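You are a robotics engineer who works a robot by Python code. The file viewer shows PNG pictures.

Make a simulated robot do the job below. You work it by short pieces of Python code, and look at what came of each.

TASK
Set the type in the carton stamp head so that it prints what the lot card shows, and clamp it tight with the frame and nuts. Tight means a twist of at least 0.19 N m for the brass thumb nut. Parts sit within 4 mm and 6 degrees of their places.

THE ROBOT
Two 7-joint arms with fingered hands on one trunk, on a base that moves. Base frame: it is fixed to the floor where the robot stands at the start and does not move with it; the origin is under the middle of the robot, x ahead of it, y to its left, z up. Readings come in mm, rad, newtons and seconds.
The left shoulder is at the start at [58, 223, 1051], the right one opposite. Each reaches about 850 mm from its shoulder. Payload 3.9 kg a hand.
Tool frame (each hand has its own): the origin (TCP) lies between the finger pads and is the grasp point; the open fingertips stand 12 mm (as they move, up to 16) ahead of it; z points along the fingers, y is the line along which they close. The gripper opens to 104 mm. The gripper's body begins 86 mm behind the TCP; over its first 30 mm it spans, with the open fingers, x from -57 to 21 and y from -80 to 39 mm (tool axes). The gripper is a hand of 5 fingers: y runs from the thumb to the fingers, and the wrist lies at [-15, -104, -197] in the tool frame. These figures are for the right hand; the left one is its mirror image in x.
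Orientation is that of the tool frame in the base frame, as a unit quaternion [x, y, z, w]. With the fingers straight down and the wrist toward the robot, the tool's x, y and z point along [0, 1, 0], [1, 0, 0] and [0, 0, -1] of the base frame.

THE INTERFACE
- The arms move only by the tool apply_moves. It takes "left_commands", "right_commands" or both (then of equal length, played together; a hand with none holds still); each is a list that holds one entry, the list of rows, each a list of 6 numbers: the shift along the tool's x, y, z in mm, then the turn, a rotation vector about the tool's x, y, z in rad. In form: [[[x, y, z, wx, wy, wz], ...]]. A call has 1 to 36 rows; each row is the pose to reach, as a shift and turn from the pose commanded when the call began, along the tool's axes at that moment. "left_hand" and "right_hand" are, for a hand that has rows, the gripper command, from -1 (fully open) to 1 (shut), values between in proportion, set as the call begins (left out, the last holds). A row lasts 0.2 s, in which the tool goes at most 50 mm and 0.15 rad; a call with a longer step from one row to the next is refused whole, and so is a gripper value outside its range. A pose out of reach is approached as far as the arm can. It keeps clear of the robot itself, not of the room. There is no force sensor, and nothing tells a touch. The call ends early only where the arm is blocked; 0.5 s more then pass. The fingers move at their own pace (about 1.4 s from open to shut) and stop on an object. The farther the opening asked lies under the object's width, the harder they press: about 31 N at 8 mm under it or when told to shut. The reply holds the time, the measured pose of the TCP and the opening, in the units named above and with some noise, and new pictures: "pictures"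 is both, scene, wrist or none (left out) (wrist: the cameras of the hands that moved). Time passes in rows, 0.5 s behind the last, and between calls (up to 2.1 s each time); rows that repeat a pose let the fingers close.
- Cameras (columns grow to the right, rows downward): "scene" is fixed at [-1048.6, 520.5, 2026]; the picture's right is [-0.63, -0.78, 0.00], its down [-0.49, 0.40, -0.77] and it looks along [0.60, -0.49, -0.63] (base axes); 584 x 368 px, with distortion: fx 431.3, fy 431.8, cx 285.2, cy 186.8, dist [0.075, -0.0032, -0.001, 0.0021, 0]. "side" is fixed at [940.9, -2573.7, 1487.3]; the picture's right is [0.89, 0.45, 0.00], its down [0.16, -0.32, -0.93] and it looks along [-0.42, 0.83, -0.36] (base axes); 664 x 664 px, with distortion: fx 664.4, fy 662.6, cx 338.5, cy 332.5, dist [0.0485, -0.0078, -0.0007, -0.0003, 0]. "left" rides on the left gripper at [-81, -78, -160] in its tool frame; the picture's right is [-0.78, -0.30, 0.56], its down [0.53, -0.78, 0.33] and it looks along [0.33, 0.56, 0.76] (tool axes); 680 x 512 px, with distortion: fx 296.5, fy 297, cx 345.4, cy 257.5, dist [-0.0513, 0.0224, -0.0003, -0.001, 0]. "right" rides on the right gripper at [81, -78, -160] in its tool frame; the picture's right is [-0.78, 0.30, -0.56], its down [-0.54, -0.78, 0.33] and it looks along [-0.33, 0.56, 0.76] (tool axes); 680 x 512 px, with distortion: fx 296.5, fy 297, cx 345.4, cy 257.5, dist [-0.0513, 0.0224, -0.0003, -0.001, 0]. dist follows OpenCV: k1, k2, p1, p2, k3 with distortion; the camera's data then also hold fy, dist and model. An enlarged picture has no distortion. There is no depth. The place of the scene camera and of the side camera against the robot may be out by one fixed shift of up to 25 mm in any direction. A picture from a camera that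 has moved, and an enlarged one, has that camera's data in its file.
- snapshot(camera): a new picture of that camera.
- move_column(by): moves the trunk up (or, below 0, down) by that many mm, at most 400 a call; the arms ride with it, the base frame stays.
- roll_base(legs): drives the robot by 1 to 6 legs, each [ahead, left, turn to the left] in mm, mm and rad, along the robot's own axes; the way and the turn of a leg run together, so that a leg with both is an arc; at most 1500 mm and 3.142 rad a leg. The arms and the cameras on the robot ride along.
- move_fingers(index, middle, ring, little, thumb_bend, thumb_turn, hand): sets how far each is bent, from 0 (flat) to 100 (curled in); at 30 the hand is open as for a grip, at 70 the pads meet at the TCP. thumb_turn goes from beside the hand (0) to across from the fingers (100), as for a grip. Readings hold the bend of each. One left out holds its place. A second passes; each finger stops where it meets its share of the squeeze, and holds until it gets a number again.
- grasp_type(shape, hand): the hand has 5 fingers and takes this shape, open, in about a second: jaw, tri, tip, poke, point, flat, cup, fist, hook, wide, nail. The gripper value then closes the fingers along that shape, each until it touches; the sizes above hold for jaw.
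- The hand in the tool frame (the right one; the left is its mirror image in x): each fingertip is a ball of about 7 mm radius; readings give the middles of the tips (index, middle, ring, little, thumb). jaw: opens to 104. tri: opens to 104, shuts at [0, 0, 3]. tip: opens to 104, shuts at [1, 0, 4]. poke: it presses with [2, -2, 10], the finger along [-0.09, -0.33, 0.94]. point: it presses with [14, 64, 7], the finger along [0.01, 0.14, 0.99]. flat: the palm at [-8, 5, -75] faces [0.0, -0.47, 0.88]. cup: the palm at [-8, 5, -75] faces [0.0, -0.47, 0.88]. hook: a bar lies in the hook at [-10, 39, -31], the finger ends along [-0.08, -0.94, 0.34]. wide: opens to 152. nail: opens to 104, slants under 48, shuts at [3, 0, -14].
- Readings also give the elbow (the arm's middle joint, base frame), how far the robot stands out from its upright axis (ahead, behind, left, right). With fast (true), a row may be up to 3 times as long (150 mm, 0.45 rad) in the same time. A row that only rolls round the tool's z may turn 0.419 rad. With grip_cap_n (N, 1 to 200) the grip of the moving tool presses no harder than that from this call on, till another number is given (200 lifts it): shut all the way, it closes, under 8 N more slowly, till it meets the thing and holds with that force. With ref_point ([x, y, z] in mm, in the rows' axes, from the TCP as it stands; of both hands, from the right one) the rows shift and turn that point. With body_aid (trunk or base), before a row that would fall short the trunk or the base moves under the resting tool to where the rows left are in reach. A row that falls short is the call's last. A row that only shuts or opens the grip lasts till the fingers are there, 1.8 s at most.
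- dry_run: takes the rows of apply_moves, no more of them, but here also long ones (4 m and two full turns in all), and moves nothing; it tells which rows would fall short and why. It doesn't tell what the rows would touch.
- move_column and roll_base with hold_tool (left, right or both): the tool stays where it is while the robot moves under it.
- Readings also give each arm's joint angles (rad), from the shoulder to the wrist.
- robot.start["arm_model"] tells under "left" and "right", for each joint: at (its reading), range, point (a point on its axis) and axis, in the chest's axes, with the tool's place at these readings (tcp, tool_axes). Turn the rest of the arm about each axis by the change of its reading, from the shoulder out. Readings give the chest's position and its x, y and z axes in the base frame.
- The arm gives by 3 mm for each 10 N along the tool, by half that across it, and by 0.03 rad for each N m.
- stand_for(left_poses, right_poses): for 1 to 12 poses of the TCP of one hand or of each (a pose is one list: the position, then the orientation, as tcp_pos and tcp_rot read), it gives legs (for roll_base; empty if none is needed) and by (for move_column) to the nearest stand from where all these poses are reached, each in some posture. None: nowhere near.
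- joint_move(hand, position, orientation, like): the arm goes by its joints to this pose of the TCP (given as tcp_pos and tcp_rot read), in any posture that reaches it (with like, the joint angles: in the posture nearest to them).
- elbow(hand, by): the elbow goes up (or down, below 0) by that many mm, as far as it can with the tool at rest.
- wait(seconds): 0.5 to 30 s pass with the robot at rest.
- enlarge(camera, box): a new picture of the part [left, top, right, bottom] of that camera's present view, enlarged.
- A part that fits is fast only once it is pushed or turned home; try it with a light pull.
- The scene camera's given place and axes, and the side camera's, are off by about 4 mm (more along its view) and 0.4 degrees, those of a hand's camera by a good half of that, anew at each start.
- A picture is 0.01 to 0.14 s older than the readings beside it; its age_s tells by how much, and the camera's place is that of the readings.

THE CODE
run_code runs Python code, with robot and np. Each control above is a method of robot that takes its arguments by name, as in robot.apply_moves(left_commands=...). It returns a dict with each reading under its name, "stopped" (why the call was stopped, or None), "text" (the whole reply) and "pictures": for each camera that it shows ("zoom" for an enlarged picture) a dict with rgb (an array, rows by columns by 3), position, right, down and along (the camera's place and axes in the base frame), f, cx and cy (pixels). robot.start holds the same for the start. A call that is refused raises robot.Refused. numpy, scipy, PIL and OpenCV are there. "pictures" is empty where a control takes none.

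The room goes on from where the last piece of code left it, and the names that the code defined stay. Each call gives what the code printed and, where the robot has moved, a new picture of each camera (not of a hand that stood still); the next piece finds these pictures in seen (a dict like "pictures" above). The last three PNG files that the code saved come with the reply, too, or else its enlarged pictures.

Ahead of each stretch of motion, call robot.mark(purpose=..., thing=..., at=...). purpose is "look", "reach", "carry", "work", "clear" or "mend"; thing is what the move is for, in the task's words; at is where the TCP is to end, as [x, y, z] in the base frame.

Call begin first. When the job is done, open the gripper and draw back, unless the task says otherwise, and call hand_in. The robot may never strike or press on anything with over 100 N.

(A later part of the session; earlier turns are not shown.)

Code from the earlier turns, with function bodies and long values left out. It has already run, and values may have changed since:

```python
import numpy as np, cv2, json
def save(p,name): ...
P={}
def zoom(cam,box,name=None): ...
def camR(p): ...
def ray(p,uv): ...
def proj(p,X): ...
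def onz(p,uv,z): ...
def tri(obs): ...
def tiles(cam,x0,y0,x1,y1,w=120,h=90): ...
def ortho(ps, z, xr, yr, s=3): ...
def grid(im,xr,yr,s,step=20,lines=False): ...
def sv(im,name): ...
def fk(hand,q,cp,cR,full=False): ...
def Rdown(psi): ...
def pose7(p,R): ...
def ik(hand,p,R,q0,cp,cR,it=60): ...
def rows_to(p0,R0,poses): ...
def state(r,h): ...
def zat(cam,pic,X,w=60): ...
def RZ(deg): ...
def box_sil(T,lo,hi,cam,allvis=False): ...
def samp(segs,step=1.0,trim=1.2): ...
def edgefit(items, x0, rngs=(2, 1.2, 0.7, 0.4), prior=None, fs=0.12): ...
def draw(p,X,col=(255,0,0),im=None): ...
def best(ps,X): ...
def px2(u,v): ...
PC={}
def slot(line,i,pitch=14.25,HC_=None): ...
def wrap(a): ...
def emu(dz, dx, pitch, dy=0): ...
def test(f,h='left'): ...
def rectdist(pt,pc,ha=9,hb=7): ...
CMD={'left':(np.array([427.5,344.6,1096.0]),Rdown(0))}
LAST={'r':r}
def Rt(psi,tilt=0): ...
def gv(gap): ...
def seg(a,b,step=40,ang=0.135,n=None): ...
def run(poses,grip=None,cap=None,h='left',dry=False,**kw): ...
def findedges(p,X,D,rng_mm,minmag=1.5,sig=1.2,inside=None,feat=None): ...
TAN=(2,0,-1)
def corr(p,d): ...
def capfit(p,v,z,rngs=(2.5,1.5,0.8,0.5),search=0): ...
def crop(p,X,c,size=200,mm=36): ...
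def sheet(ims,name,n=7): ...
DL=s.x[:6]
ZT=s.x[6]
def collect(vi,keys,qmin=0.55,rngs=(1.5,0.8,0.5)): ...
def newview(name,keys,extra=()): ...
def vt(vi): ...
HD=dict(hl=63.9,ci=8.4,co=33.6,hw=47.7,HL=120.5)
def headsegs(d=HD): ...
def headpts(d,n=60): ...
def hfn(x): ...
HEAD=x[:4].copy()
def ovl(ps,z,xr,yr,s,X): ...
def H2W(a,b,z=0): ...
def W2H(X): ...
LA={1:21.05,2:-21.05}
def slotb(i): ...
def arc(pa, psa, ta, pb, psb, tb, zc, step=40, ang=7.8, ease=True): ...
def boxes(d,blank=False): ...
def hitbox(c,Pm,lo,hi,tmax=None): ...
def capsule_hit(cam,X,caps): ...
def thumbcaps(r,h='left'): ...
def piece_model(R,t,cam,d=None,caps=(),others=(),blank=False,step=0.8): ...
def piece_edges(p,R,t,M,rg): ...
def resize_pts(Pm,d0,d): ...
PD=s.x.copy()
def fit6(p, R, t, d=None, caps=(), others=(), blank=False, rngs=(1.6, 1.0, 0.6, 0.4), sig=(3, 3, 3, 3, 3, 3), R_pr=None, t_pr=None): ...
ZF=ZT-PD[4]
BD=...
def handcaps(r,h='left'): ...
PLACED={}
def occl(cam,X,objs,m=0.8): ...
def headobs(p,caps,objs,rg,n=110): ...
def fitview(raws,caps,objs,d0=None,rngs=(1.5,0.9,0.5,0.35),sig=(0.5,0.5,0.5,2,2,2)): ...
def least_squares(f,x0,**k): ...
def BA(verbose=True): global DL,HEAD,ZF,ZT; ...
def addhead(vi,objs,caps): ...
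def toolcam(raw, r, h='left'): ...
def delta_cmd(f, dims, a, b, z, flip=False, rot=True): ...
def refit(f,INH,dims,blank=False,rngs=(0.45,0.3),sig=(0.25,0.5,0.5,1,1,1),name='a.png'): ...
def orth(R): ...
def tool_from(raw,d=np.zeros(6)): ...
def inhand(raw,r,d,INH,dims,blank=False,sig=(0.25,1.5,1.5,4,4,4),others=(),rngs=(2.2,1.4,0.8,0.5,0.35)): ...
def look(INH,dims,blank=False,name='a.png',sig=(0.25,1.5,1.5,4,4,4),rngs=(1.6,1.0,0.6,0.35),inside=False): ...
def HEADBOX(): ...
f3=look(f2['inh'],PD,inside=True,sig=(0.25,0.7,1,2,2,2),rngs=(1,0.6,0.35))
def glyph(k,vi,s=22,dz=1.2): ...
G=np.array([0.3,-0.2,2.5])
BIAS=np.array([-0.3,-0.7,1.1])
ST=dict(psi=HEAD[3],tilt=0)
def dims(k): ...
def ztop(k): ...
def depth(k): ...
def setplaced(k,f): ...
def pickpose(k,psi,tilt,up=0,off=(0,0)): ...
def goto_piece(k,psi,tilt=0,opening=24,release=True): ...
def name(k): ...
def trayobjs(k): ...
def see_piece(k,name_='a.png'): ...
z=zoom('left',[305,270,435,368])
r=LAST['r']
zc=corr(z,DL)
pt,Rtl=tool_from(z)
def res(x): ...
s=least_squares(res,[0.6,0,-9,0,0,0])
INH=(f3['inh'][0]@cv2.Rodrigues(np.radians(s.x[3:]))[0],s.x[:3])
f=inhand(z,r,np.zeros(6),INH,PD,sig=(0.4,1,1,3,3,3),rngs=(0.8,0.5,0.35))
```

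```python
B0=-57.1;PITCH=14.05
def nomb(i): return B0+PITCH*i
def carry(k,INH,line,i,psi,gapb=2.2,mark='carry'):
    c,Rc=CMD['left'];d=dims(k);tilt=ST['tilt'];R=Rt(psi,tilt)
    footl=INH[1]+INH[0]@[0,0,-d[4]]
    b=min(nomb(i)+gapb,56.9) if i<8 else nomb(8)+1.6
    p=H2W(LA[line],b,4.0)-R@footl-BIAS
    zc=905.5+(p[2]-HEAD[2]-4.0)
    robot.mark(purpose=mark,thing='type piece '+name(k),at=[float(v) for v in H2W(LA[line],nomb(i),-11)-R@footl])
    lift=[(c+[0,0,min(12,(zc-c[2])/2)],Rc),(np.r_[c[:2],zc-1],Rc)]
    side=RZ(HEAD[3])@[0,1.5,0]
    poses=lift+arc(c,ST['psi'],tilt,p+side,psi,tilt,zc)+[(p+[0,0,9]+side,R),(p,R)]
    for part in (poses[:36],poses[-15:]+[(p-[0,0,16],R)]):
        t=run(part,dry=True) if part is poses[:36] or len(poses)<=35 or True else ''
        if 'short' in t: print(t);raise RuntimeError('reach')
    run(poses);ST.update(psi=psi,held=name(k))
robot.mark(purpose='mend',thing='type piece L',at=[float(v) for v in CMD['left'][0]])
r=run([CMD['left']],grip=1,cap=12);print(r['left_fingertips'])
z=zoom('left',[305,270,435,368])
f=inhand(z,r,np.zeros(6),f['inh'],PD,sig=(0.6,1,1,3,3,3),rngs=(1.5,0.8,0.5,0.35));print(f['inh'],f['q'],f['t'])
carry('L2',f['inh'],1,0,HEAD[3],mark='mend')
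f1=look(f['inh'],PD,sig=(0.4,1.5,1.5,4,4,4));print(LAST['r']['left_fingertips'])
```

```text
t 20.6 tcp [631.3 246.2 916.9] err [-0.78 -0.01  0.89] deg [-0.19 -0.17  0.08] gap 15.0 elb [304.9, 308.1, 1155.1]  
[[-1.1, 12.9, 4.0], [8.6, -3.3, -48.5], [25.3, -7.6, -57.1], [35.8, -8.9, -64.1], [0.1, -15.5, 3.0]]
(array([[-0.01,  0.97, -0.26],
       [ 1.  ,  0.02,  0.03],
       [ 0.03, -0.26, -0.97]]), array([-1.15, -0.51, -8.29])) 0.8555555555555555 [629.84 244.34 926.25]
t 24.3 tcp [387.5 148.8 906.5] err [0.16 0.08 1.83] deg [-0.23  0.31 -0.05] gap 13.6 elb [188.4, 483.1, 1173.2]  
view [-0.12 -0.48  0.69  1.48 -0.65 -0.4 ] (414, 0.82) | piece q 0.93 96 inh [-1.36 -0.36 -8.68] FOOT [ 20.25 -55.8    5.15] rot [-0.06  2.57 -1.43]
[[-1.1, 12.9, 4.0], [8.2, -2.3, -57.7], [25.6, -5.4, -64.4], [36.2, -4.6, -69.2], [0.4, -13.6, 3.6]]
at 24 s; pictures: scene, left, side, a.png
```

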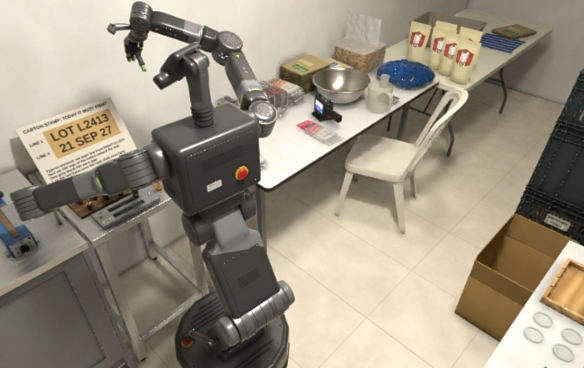

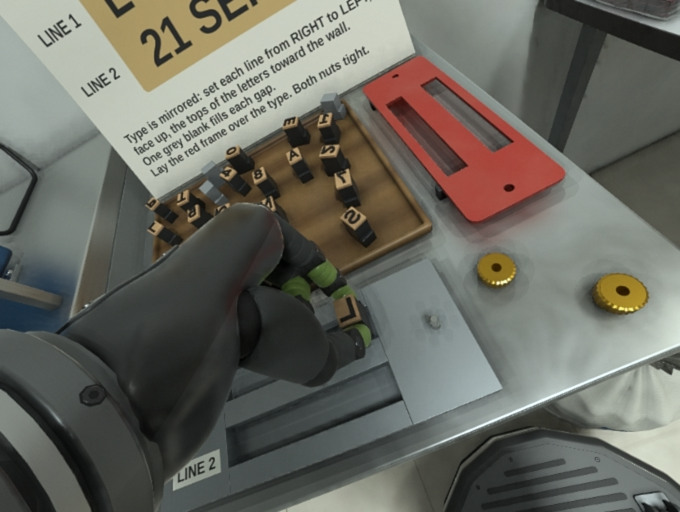

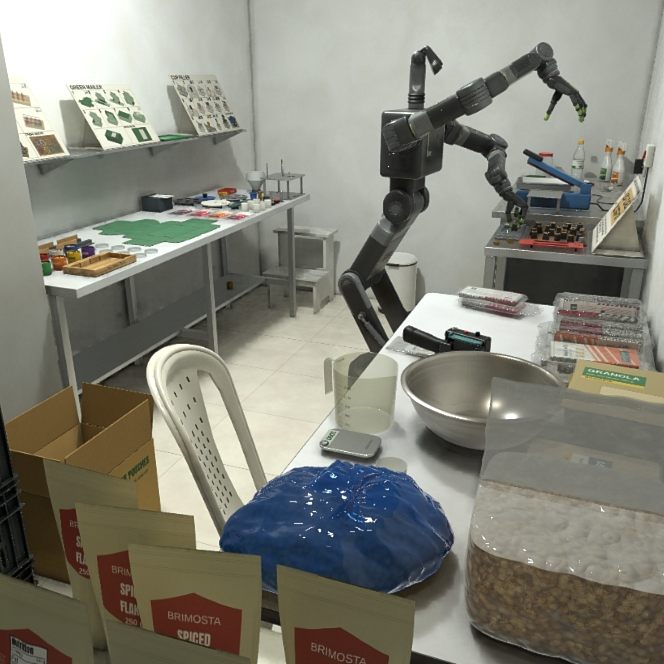

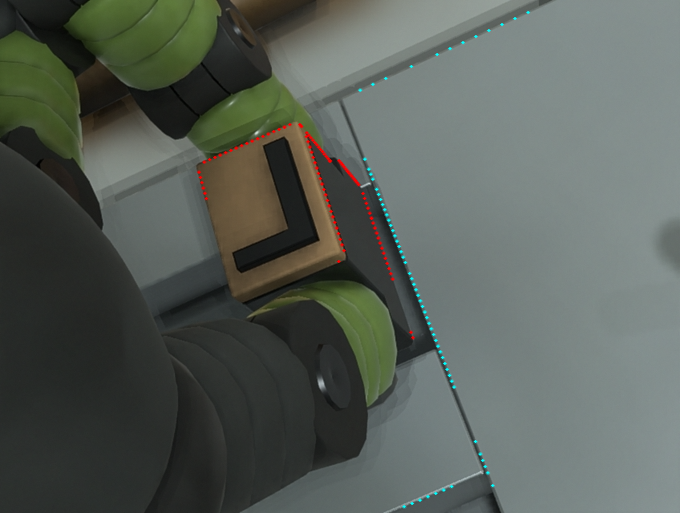

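```python
zs=zoom('side',[494,214,536,250])
def sidehead():
    hl,ci,co,hw,HL=[HD[k] for k in('hl','ci','co','hw','HL')]
    S=[((hw,-HL,0),(hw,-20,0)),((-hw,-HL,0),(-hw,HL,0)),((-hw,-HL,0),(hw,-HL,0)),((-hw,HL,0),(-10,HL,0)),((-co,-hl,0),(-co,hl,0)),((-co,-hl,0),(-ci,-hl,0)),((-co,hl,0),(-ci,hl,0))]
    return samp(S,step=2)
Pm,Dm=sidehead();X=Pm@RZ(HEAD[3]).T+HEAD[:3];D=Dm@RZ(HEAD[3]).T
DS=np.array([11.3,6.3,0,0,0,0.])
for rg in(2,1.2,0.8):
    e,n,ok,sc=findedges(corr(zs,DS),X,D,rg,minmag=1,sig=1.5)
    s=least_squares(lambda x:(((proj(corr(zs,np.r_[x[:2],0,0,0,0]),X)-e)*n).sum(1)/sc)[ok],DS[:2],loss='cauchy',f_scale=0.2);DS[:2]=s.x
print(DS,np.median(np.abs(s.fun)))
zsc=corr(zs,DS);M=piece_model(f1['R'],f1['t'],zsc['position'])
im=draw(zsc,X,(0,255,255));im=draw(zsc,M[0]@f1['R'].T+f1['t'],im=im);sv(cv2.resize(im,None,fx=1.6,fy=1.6),'a.png')
g=fit6(zsc,f1['R'],f1['t'],PD,rngs=(1.2,0.8),sig=(2,0.05,2,0.1,0.3,0.1));print(g['x'],g['q'],W2H(g['t']+g['R']@[0,0,-PD[4]]))
```

```text
[9.88 6.62 0.   0.   0.   0.  ] 0.07837261551659828
[-0.02 -0.   -0.77 -0.   -0.42 -0.01] 0.13023255813953488 [ 20.35 -55.8    4.37]
at 24 s; pictures: a.png
```

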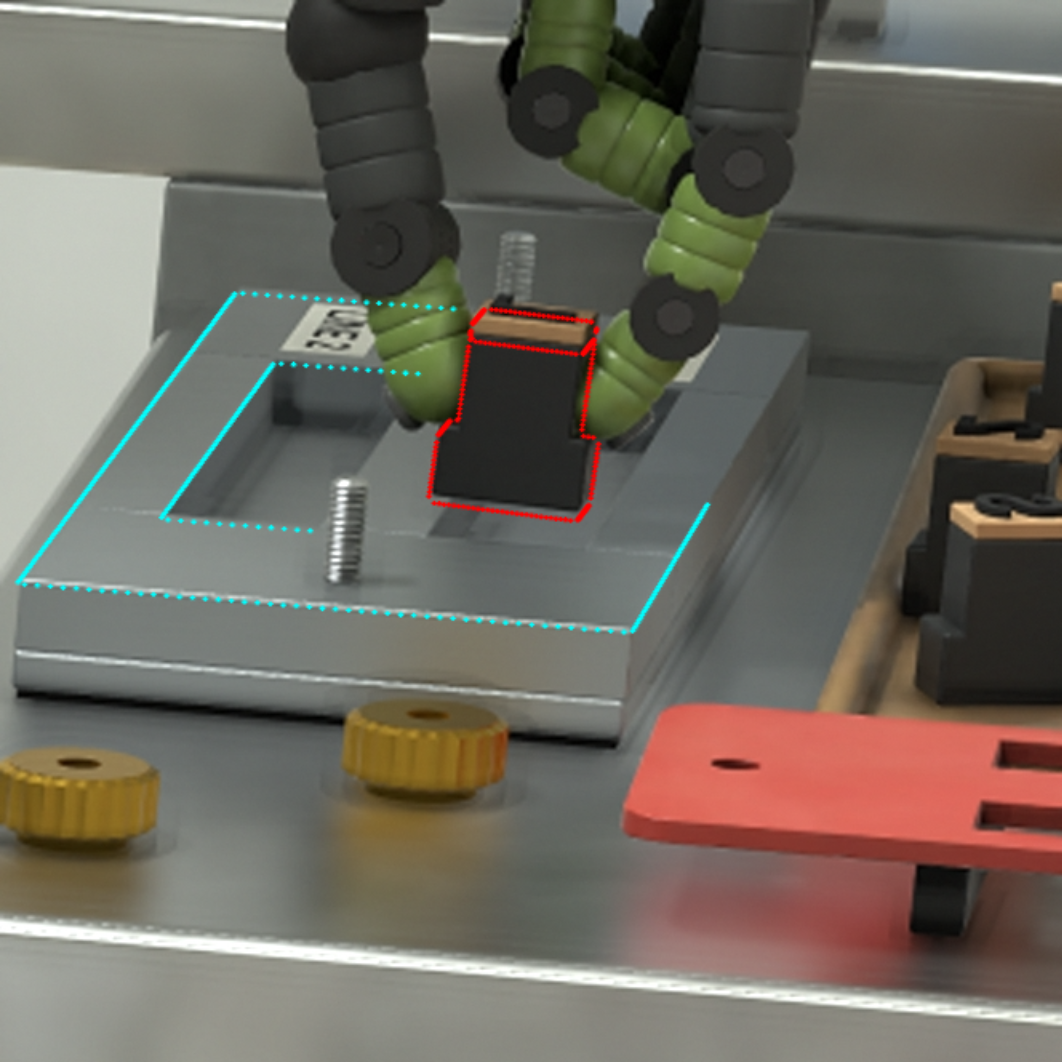

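```python
g=fit6(zsc,f1['R'],f1['t']+[0,0,1.3],PD,rngs=(1.5,1.0,0.8),sig=(2,0.05,2,0.1,0.3,0.1));print(g['x'],g['q'],W2H(g['t']+g['R']@[0,0,-PD[4]]),W2H(g['t']),W2H(f1['t']))
im=draw(zsc,g['X']);sv(cv2.resize(im[150:400,220:470],None,fx=4,fy=4,interpolation=cv2.INTER_CUBIC),'a.png')
print(ray(f1['zc'],proj(f1['zc'],f1['t']))@RZ(HEAD[3]), ray(zsc,proj(zsc,f1['t']))@RZ(HEAD[3]))
# tray pieces in the same side calibration
zt=zoom('side',[524,222,566,258]);ztc=corr(zt,DS);im=zt['rgb'].copy()
for k in['S','7','2b']:
    R=RZ(PC[k][2]);t=np.r_[PC[k][:2],ZT];g2=fit6(ztc,R,t,PD,rngs=(2,1.2,0.8),sig=(2,0.05,2,0.1,0.1,0.1) if k!='2b' else (0.05,2,2,.1,.1,.1));print(k,g2['t']-t,g2['q'])
    im=draw(ztc,piece_model(R,t,ztc['position'])[0]@R.T+t,im=im)
sv(cv2.resize(im,None,fx=1.6,fy=1.6),'b.png')
```

```text
[ 0.07 -0.    0.18  0.02 -0.33  0.01] 0.4418604651162791 [ 20.45 -55.79   6.62] [ 21.6  -55.79  36.02] [ 21.57 -55.78  34.54]
[[ 0.41  0.19 -0.89]] [[-0.11  0.97 -0.2 ]]
S [ 0.07  0.04 -0.19] 0.6859903381642513
7 [-0.14  0.01 -0.35] 0.41706161137440756
2b [-0.18  0.1  -0.51] 0.507537688442211
at 24 s; pictures: a.png, b.png
```

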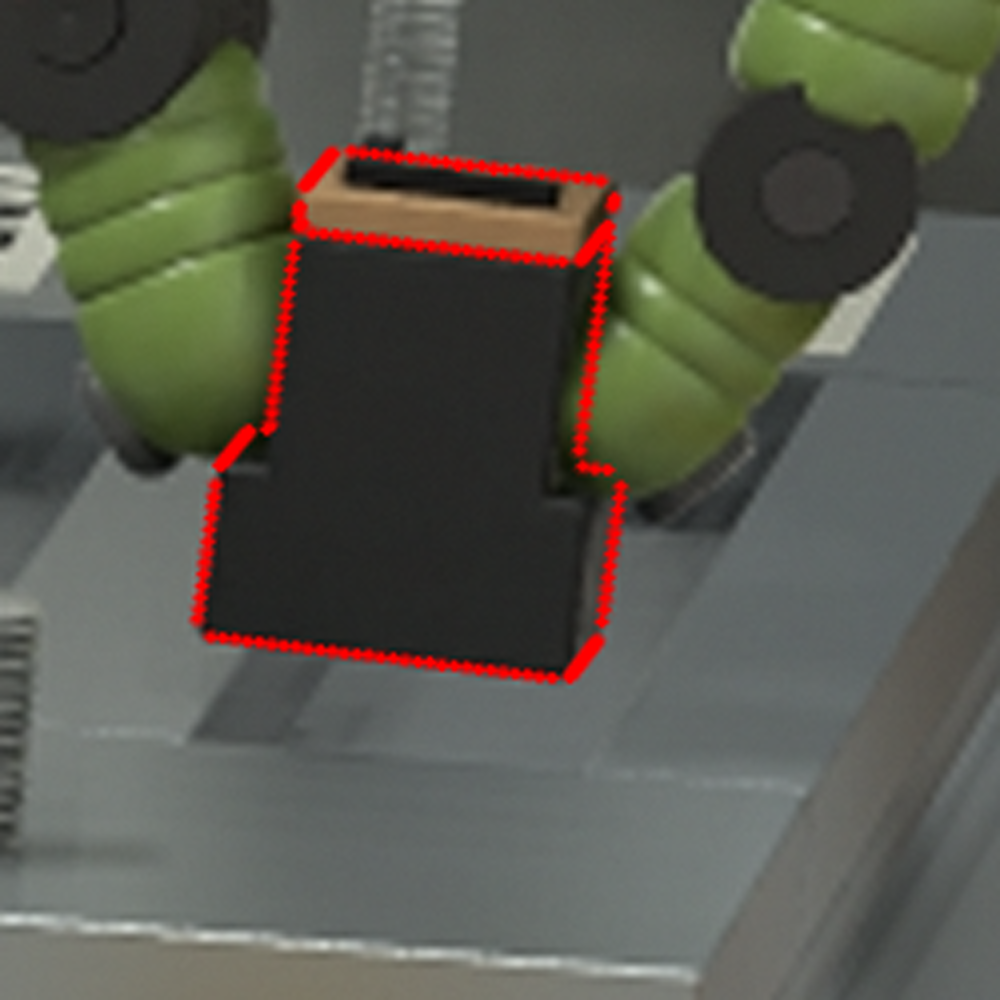

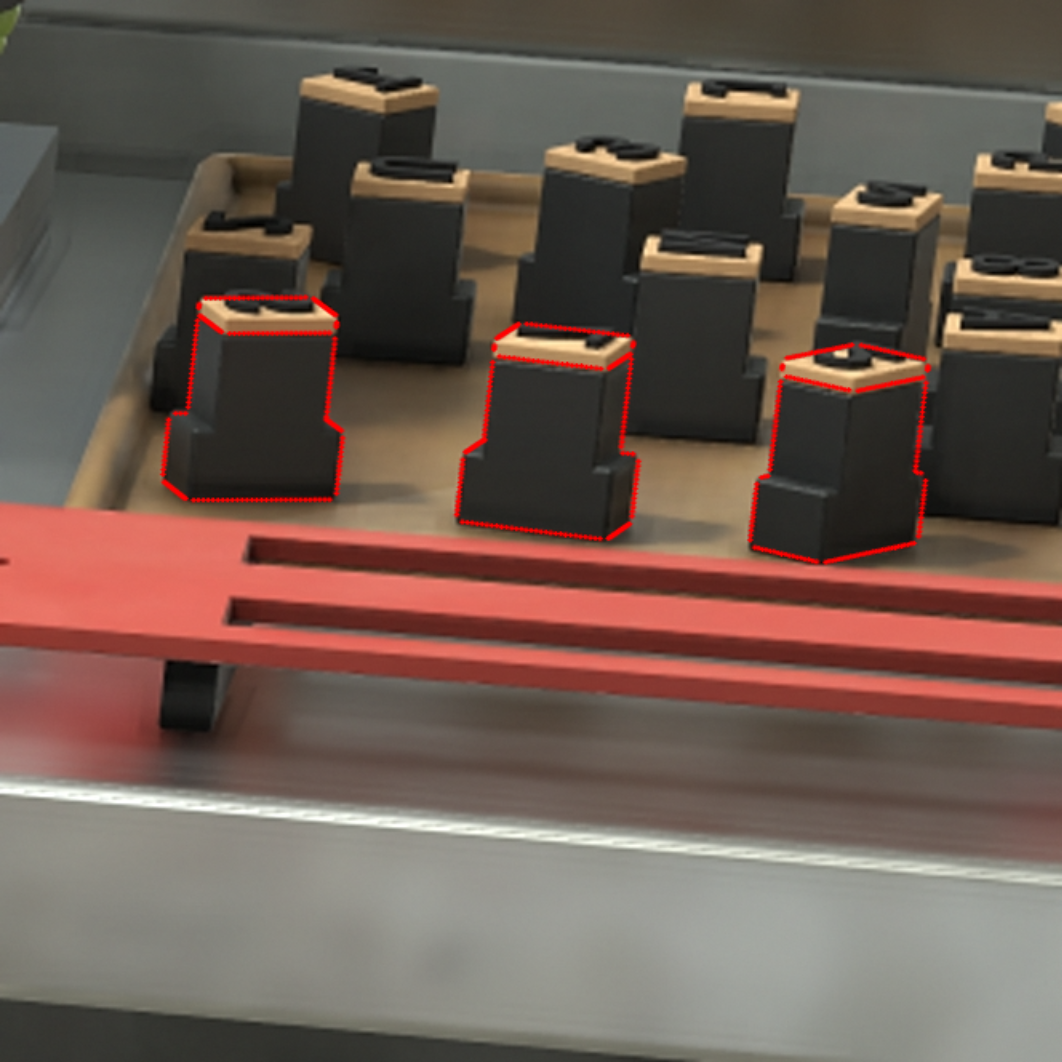

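```python
print(f1['raw'][0]['position'],f1['raw'][0]['along'],f1['raw'][0]['age_s'])
f1b=look(f1['inh'],PD,sig=(0.4,1.5,1.5,4,4,4));print(f1b['raw'][0]['position'],f1b['raw'][0]['age_s'],W2H(f1b['t']))
d,O,q=fitview(f1b['raw'],handcaps(LAST['r']),[(f1b['R'],f1b['t'],PD)],d0=f1b['d'].copy(),sig=(3,3,3,10,10,10),rngs=(0.8,0.5,0.35));print(d,q)
sv(np.hstack([draw(corr(p,DL+d),o[0]@RZ(HEAD[3]).T+HEAD[:3]) for p,o in O[1:]]),'b.png')
```

```text
[ 312.   105.4 1081.9] [ 0.54  0.17 -0.83] 0.032
view [-0.13 -0.49  0.67  1.46 -0.64 -0.38] (416, 0.82) | piece q 0.91 96 inh [-1.36 -0.36 -8.68] FOOT [ 20.26 -55.79   5.17] rot [-0.05  2.53 -1.45]
[ 312.   105.4 1081.9] 0.032 [ 21.56 -55.78  34.56]
[-0.15 -0.33  1.07  1.57 -0.33 -2.35] (463, 0.82)
at 24 s; pictures: a.png, b.png
```

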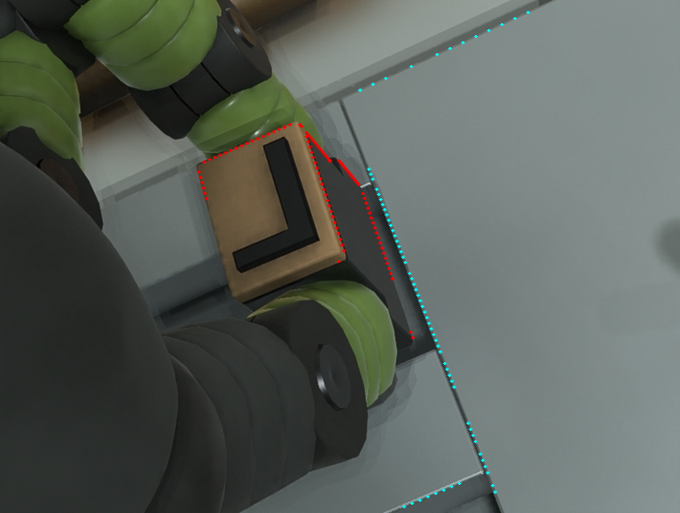

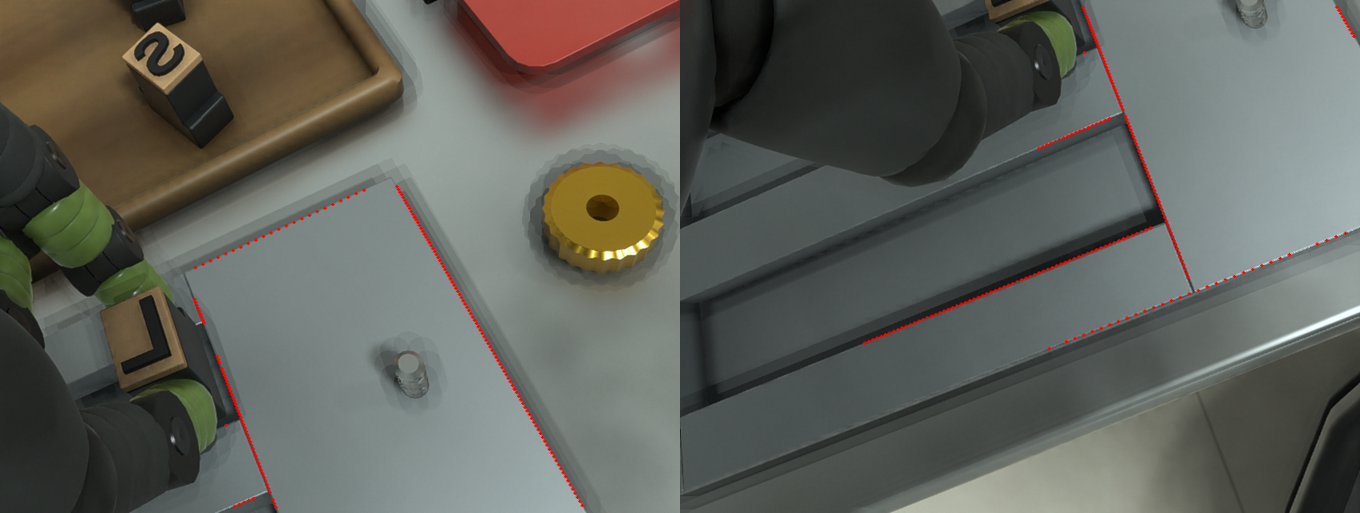

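```python
zold=corr(P['c.png'],DS);print(zold['f'],zold['cx'],zold['age_s'],zs['age_s'])
g3=fit6(zold,f3['R'],f3['t'],PD,others=[HEADBOX()],rngs=(2,1.2,0.8),sig=(2,0.05,2,0.1,0.3,0.1));print(g3['x'],g3['q'],W2H(g3['t']),W2H(f3['t']))
im=draw(zold,piece_model(f3['R'],f3['t'],zold['position'])[0]@f3['R'].T+f3['t']);im=draw(zold,X,(0,255,255),im)
sv(cv2.resize(im[180:430,180:430],None,fx=4,fy=4,interpolation=cv2.INTER_CUBIC),'a.png')
zs_=zoom('side',[494,214,536,250]);print(np.abs(zs_['rgb'].astype(int)-zs['rgb']).mean())
zr=zoom('right',[0,370,110,453],'b.png')
```

```text
10509.4 -2463.3 0.129 0.101
[-1.33 -0.   -0.67  0.   -0.11  0.01] 0.34523809523809523 [ 19.86 -56.28  17.68] [ 21.2  -56.27  18.35]
0.8625133062369962
at 24 s; pictures: a.png, b.png
```

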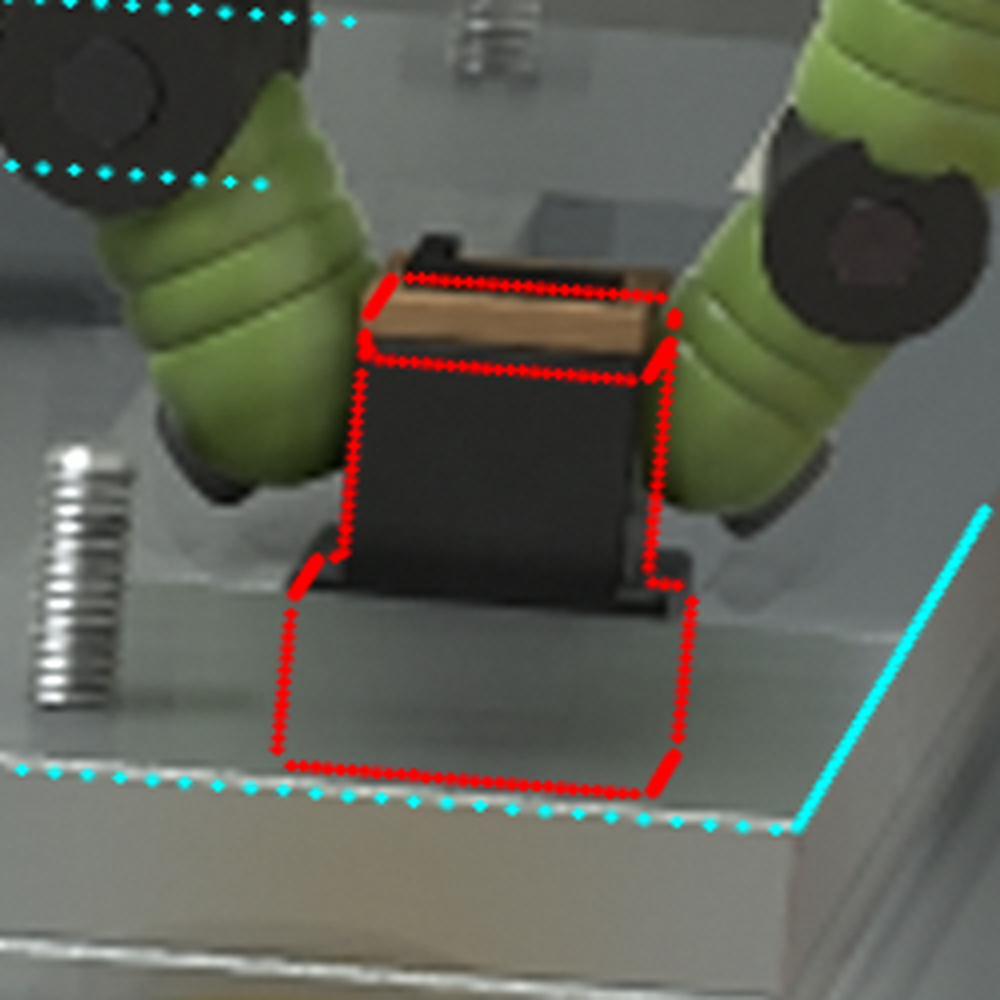

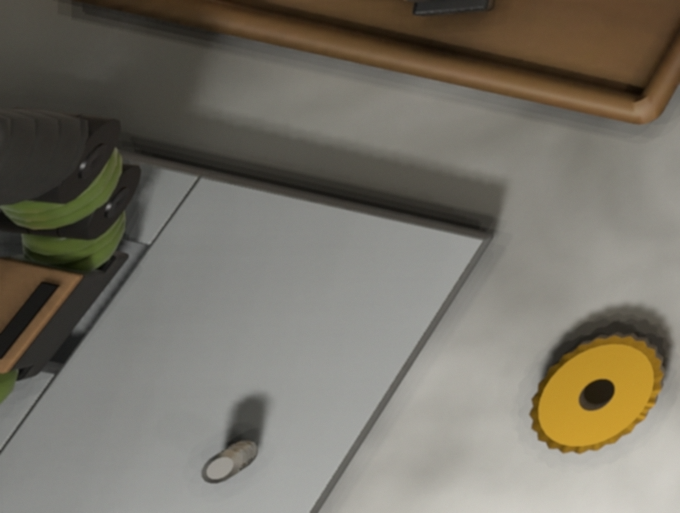

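```python
def insert(k,f,line,i,zend=-10.9,bin_=None,bend=None):
    d=dims(k);a=LA[line]
    bin_=(ST['lastb']+14.0+0.7 if i>0 else -56.5) if bin_ is None else bin_;bin_=min(bin_,56.6)
    bend=nomb(i) if bend is None else bend
    poses=[delta_cmd(f,d,a,bin_,2.5),delta_cmd(f,d,a,bin_,0.8),delta_cmd(f,d,a,bin_,-4),delta_cmd(f,d,a,(bin_+bend)/2,zend+0.7),delta_cmd(f,d,a,bend,zend)]
    run(poses)
    return look(f['inh'],d,blank=k[0]=='b',inside=True,sig=(0.25,0.7,1,2,2,2),rngs=(1.2,0.7,0.35),name='b.png')
def release(k,f,opening=26.5):
    robot.mark(purpose='clear',thing='type piece '+name(k),at=[float(v) for v in CMD['left'][0]])
    r=run([CMD['left']],grip=gv(opening));setplaced(k,f);return r
f3=insert('L2',f1b,1,0,zend=-10.4)
```

```text
t 25.5 tcp [387.5 146.9 892.1] err [ 0.13 -0.52  2.94] deg [ 0.06  0.43 -0.03] gap 13.7 elb [184.6, 476.0, 1160.6]  
view [-0.06 -0.61  0.63  1.59 -0.77 -1.06] (330, 0.88) | piece q 0.88 49 inh [-1.44 -0.35 -8.85] FOOT [ 20.95 -57.24  -8.79] rot [-0.23 -0.1   0.07]
at 25 s; pictures: scene, left, side, b.png
```

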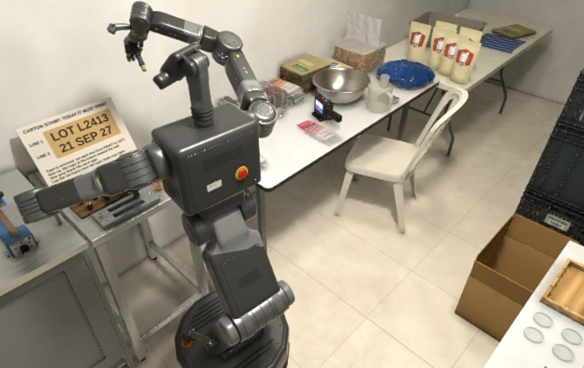

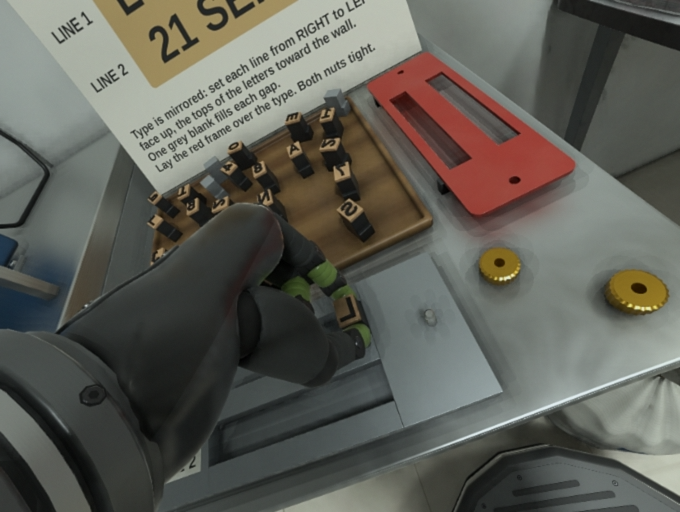

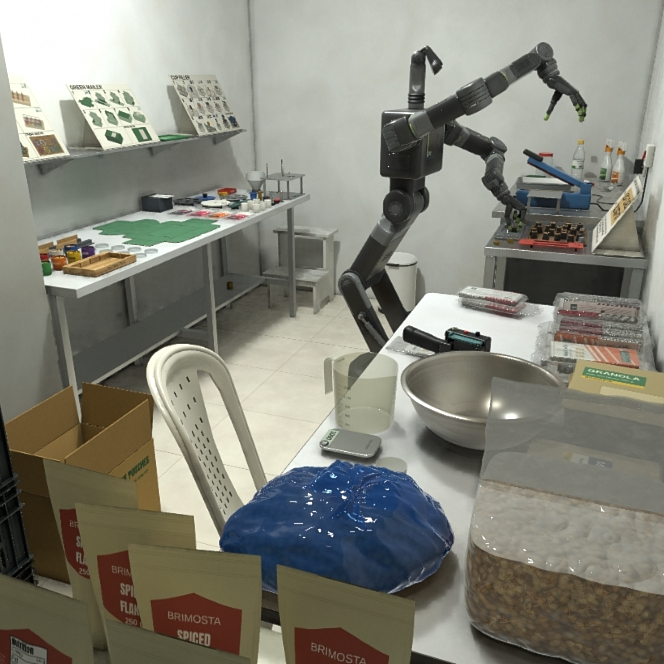

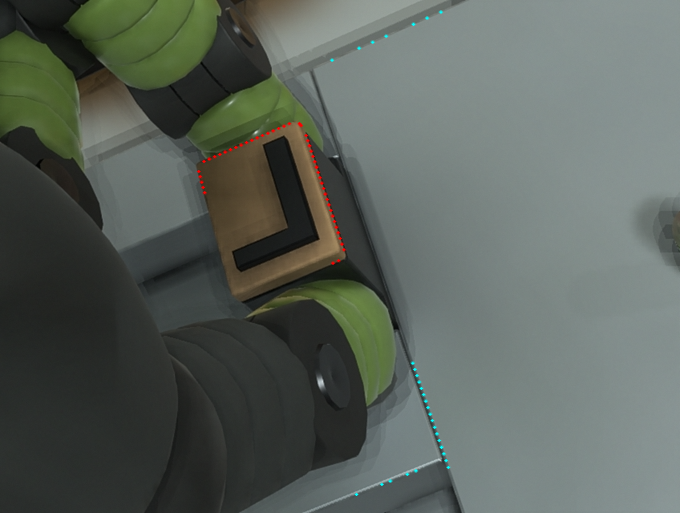

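```python
def sidecheck(R,t,d=None,name_='c.png',fit=True):
    zs=zoom('side',[494,214,536,250]);zsc=corr(zs,DS);d=PD if d is None else d
    im=draw(zsc,piece_model(R,t,zsc['position'],d)[0]@R.T+t);u,v=proj(zsc,t-[0,0,10])[0]
    im=cv2.resize(cv2.getRectSubPix(im,(220,180),(float(u),float(v))),None,fx=3,fy=3,interpolation=cv2.INTER_CUBIC);sv(im,name_);return im
i1=sidecheck(f3['R'],f3['t'])
r=release('L2',f3);print(r['left_fingertips'])
f4=look(f3['inh'],PD,inside=True,sig=(0.3,0.7,3,1,1,1),rngs=(2,1.2,0.7,0.35),name='b.png')
i2=sidecheck(f4['R'],f4['t']);sv(np.hstack([i1,i2]),'c.png')
```

```text
t 27.0 tcp [387.9 147.3 892.4] err [ 0.53 -0.12  3.24] deg [0.06 0.45 0.13] gap 31.3 elb [184.6, 476.0, 1160.6]  
[[-0.9, 20.4, 4.2], [8.9, -3.3, -49.6], [25.2, -7.2, -57.9], [36.7, -7.5, -63.0], [0.1, -23.0, 3.2]]
view [-0.26  0.08  0.1  -0.19 -1.28 -0.77] (307, 0.85) | piece q 0.89 36 inh [-0.38 -0.5  -6.56] FOOT [ 21.15 -56.93 -10.83] rot [-0.23  0.13 -0.28]
at 27 s; pictures: scene, left, side, b.png, c.png
```

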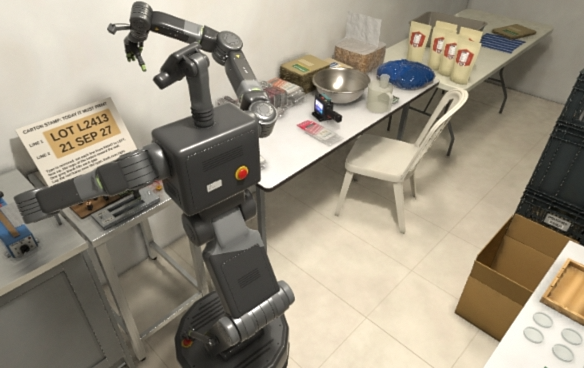

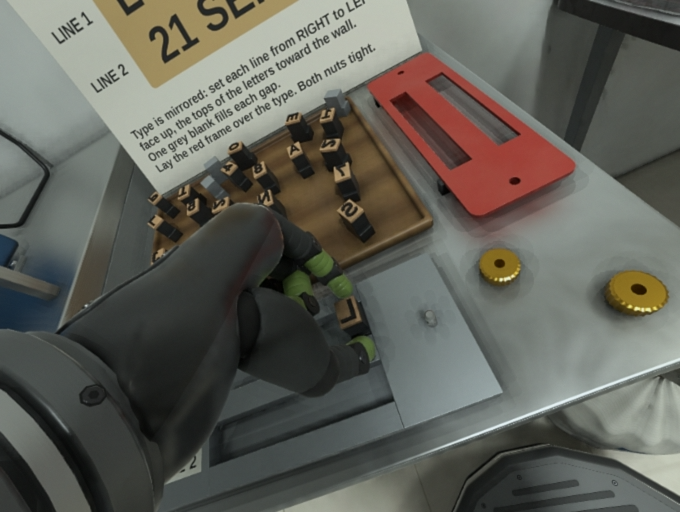

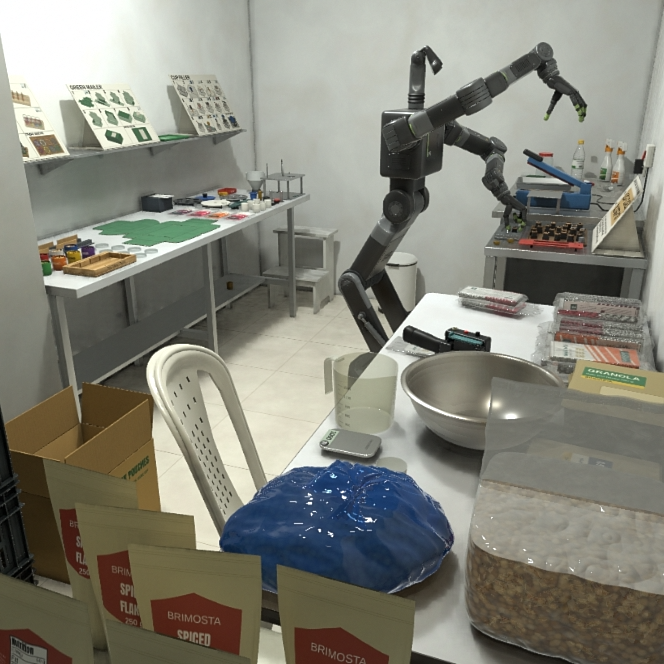

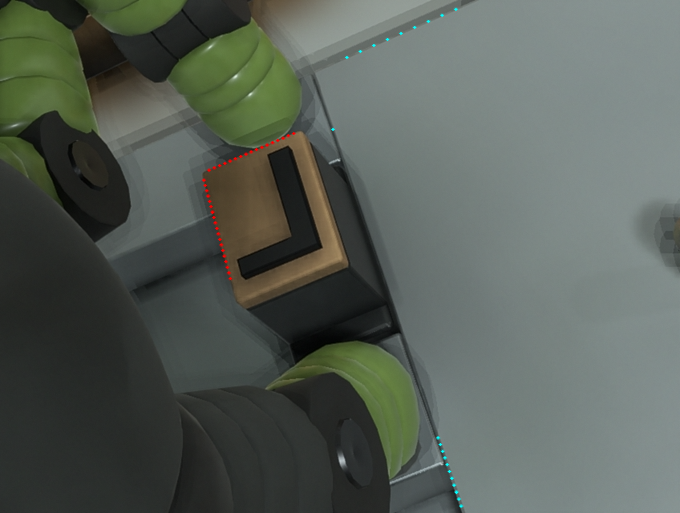

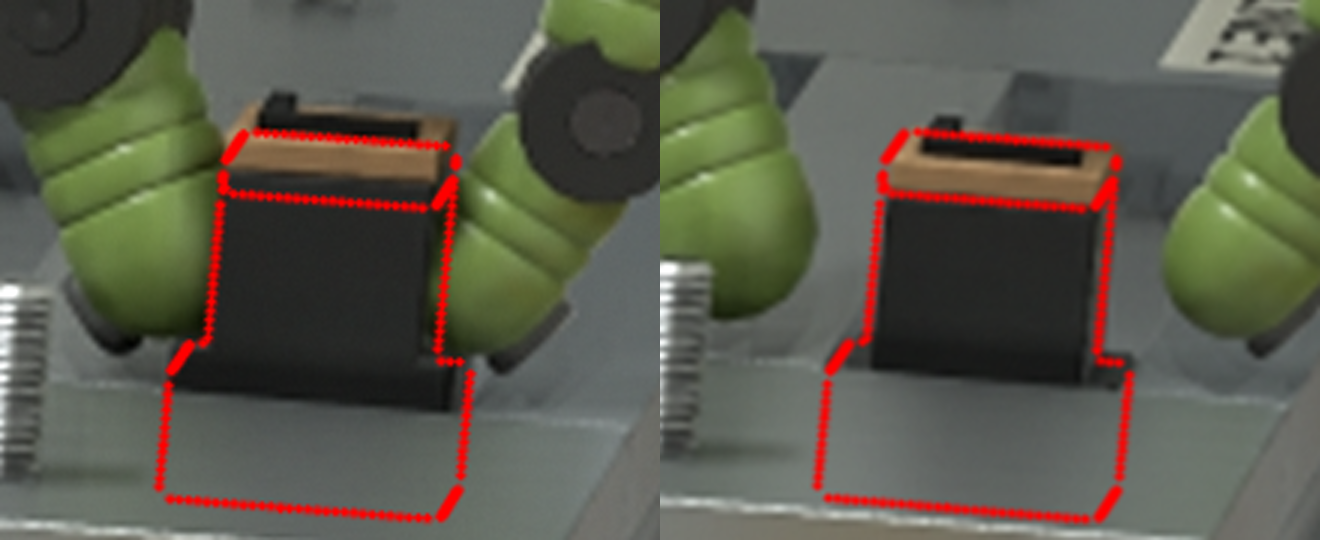

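```python
def side_edge(zs,R,t,d,blank=False,rng=3.0):
    zc=corr(zs,DS);c=R.T@(zc['position']-t);sg=np.sign(c[1]);a=np.linspace(-6.5,6.5,20)
    Pm=np.c_[a,np.full(20,sg*d[1]),np.full(20,0.0 if blank else -d[5])];X=Pm@R.T+t;D=np.tile(R[:,0],(20,1))
    off=0
    for rg in(rng,1.0):
        Xo=X+[0,0,off];e,n,ok,sc=findedges(zc,Xo,D,rg,minmag=2,sig=1.8,inside=Xo+[0,0,3],feat=(1,1,1) if blank else TAN)
        if ok.sum()<5: return None,None
        dz=((e-proj(zc,Xo))*n).sum(1)/((proj(zc,Xo+[0,0,1])-proj(zc,Xo))*n).sum(1);off+=np.median(dz[ok])
    return off,(round(float(np.std(dz[ok])),2),int(ok.sum()))
zt2=zoom('side',[548,222,590,258])
for k in['S','7','2c','U','N','1a','A','3','1b','J']:
    z_=best([zt,zt2],[*PC[k][:2],ZT]);print(k,side_edge(z_,RZ(PC[k][2]),np.r_[PC[k][:2],ZT],PD,rng=1.5))
print('b3',side_edge(zt2,RZ(PC['b3'][2]),np.r_[PC['b3'][:2],ztop('b3')],BD,True,rng=1.5))
zs4=zoom('side',[494,214,536,250])
print('seated',side_edge(zs4,f4['R'],f4['t'],PD),'hover',side_edge(zs,f1b['R'],f1b['t'],PD))
g=fit6(corr(zs4,DS),f4['R'],f4['t'],PD,others=[HEADBOX()],rngs=(1,0.8),sig=(2,0.05,0.2,0.1,0.1,0.1));print(g['x'],W2H(f4['t']))
zr=zoom('right',[0,385,60,430]);sv(zr['rgb'],'a.png')
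zl=zoom('left',[325,280,385,345]);sv(draw(corr(zl,DL+f4['d']),np.r_[piece_model(f4['R'],f4['t'],zl['position'])[0]@f4['R'].T+f4['t'],headpts(HD,200)[0]@RZ(HEAD[3]).T+HEAD[:3]]),'b.png')
```

```text
S (np.float64(-0.16496972690805575), (0.01, 20))
7 (np.float64(-0.27729125224918805), (0.04, 20))
2c (np.float64(-0.0837823724915756), (0.03, 20))
U (np.float64(-0.10122715536546426), (0.04, 20))
N (np.float64(-0.30308602172739274), (0.03, 20))
1a (None, None)
A (np.float64(-0.5040712701288922), (0.06, 18))
3 (np.float64(-0.20163837372185658), (0.04, 20))
1b (np.float64(0.003606605220148394), (0.03, 20))
J (np.float64(-0.24218485570478557), (0.06, 20))
b3 (np.float64(-0.4863574858573564), (0.22, 19))
seated (np.float64(0.3030331186778008), (0.05, 19)) hover (np.float64(1.4827892476999984), (0.04, 20))
[ 0.47  0.    0.33  0.02 -0.03  0.  ] [ 21.22 -56.81  18.59]
at 27 s; pictures: a.png, b.png
```

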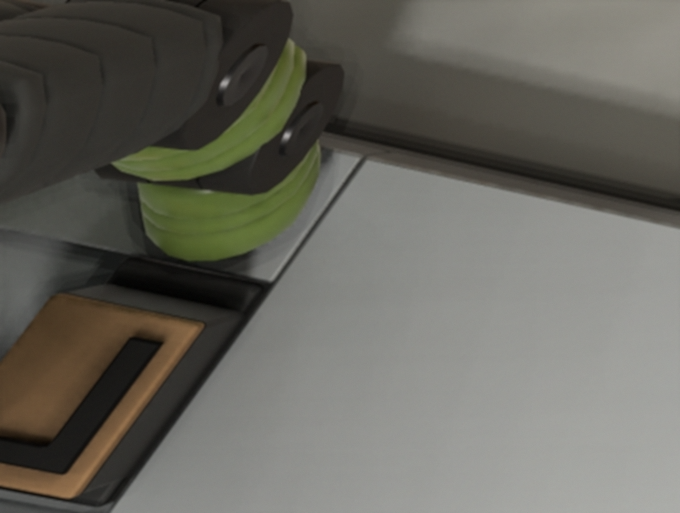

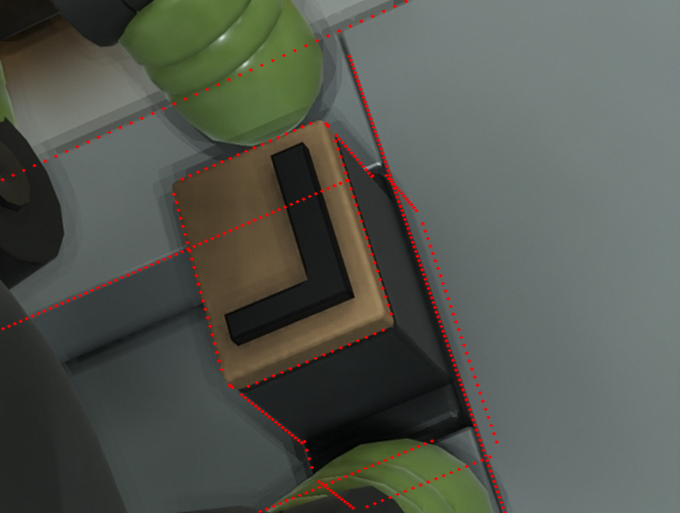

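```python
def sidebias(x): return -0.15-(x-469)*0.0037
G=np.array([-0.3,-1.0,2.5])
def depth(k): return 5.5 if k[0]=='b' else 6.2
setplaced('L2',f4)
def goto_piece(k,psi,tilt=0,opening=24):
    c,Rc=CMD['left'];p,R=pickpose(k,psi,tilt,up=25 if k[0]!='b' else 27.5);p=p-BIAS;zc=926.0
    lift=[(c+[0,0,8],Rc),(np.r_[c[:2],zc-5],Rc)]
    fly=arc(c,ST['psi'],ST['tilt'],p,psi,tilt,zc);fly[-1]=(p+[0,0,3],R);fly.append((p,R))
    t=run(lift+fly[1::2]+[(p,R),(p-[0,0,28],R)],dry=True)
    if 'short' in t: print(t);raise RuntimeError('reach')
    robot.mark(purpose='reach',thing='type piece '+name(k),at=[float(v) for v in pickpose(k,psi,tilt)[0]])
    r=run(lift+fly,grip=None if opening is None else gv(opening));ST.update(psi=psi,tilt=tilt,k=k);print(r['left_fingertips'][::4])
def see_piece(k,name_='a.png'):
    r=LAST['r'];z=zoom('left',[305,270,435,368]);zc=corr(z,DL)
    f=fit6(zc,RZ(PC[k][2]),np.r_[PC[k][:2],ztop(k)],dims(k),caps=thumbcaps(r),others=trayobjs(k),blank=k[0]=='b',rngs=(2.4,1.6,0.9,0.5,0.35),sig=(3,3,0.05,0.05,0.05,3))
    print('see',k,'dx',f['x'],'q',round(f['q'],2),f['n']);f['tool']=tool_from(z);f['im']=draw(zc,f['X']);sv(f['im'],name_)
    return f
goto_piece('O',PC['O'][2],15,opening=None)
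fo=see_piece('O')
```

```text
t 30.5 tcp [632.1 246.5 917.8] err [ 0.54 -0.54  1.35] deg [ 0.06  0.05 -0.01] gap 28.7 elb [305.1, 305.4, 1159.0]  
[[-0.9, 20.4, 4.2], [0.3, -20.8, 3.3]]
see O dx [-0.34  0.52  0.    0.    0.   -0.19] q 0.94 111
at 30 s; pictures: scene, left, side, a.png
```

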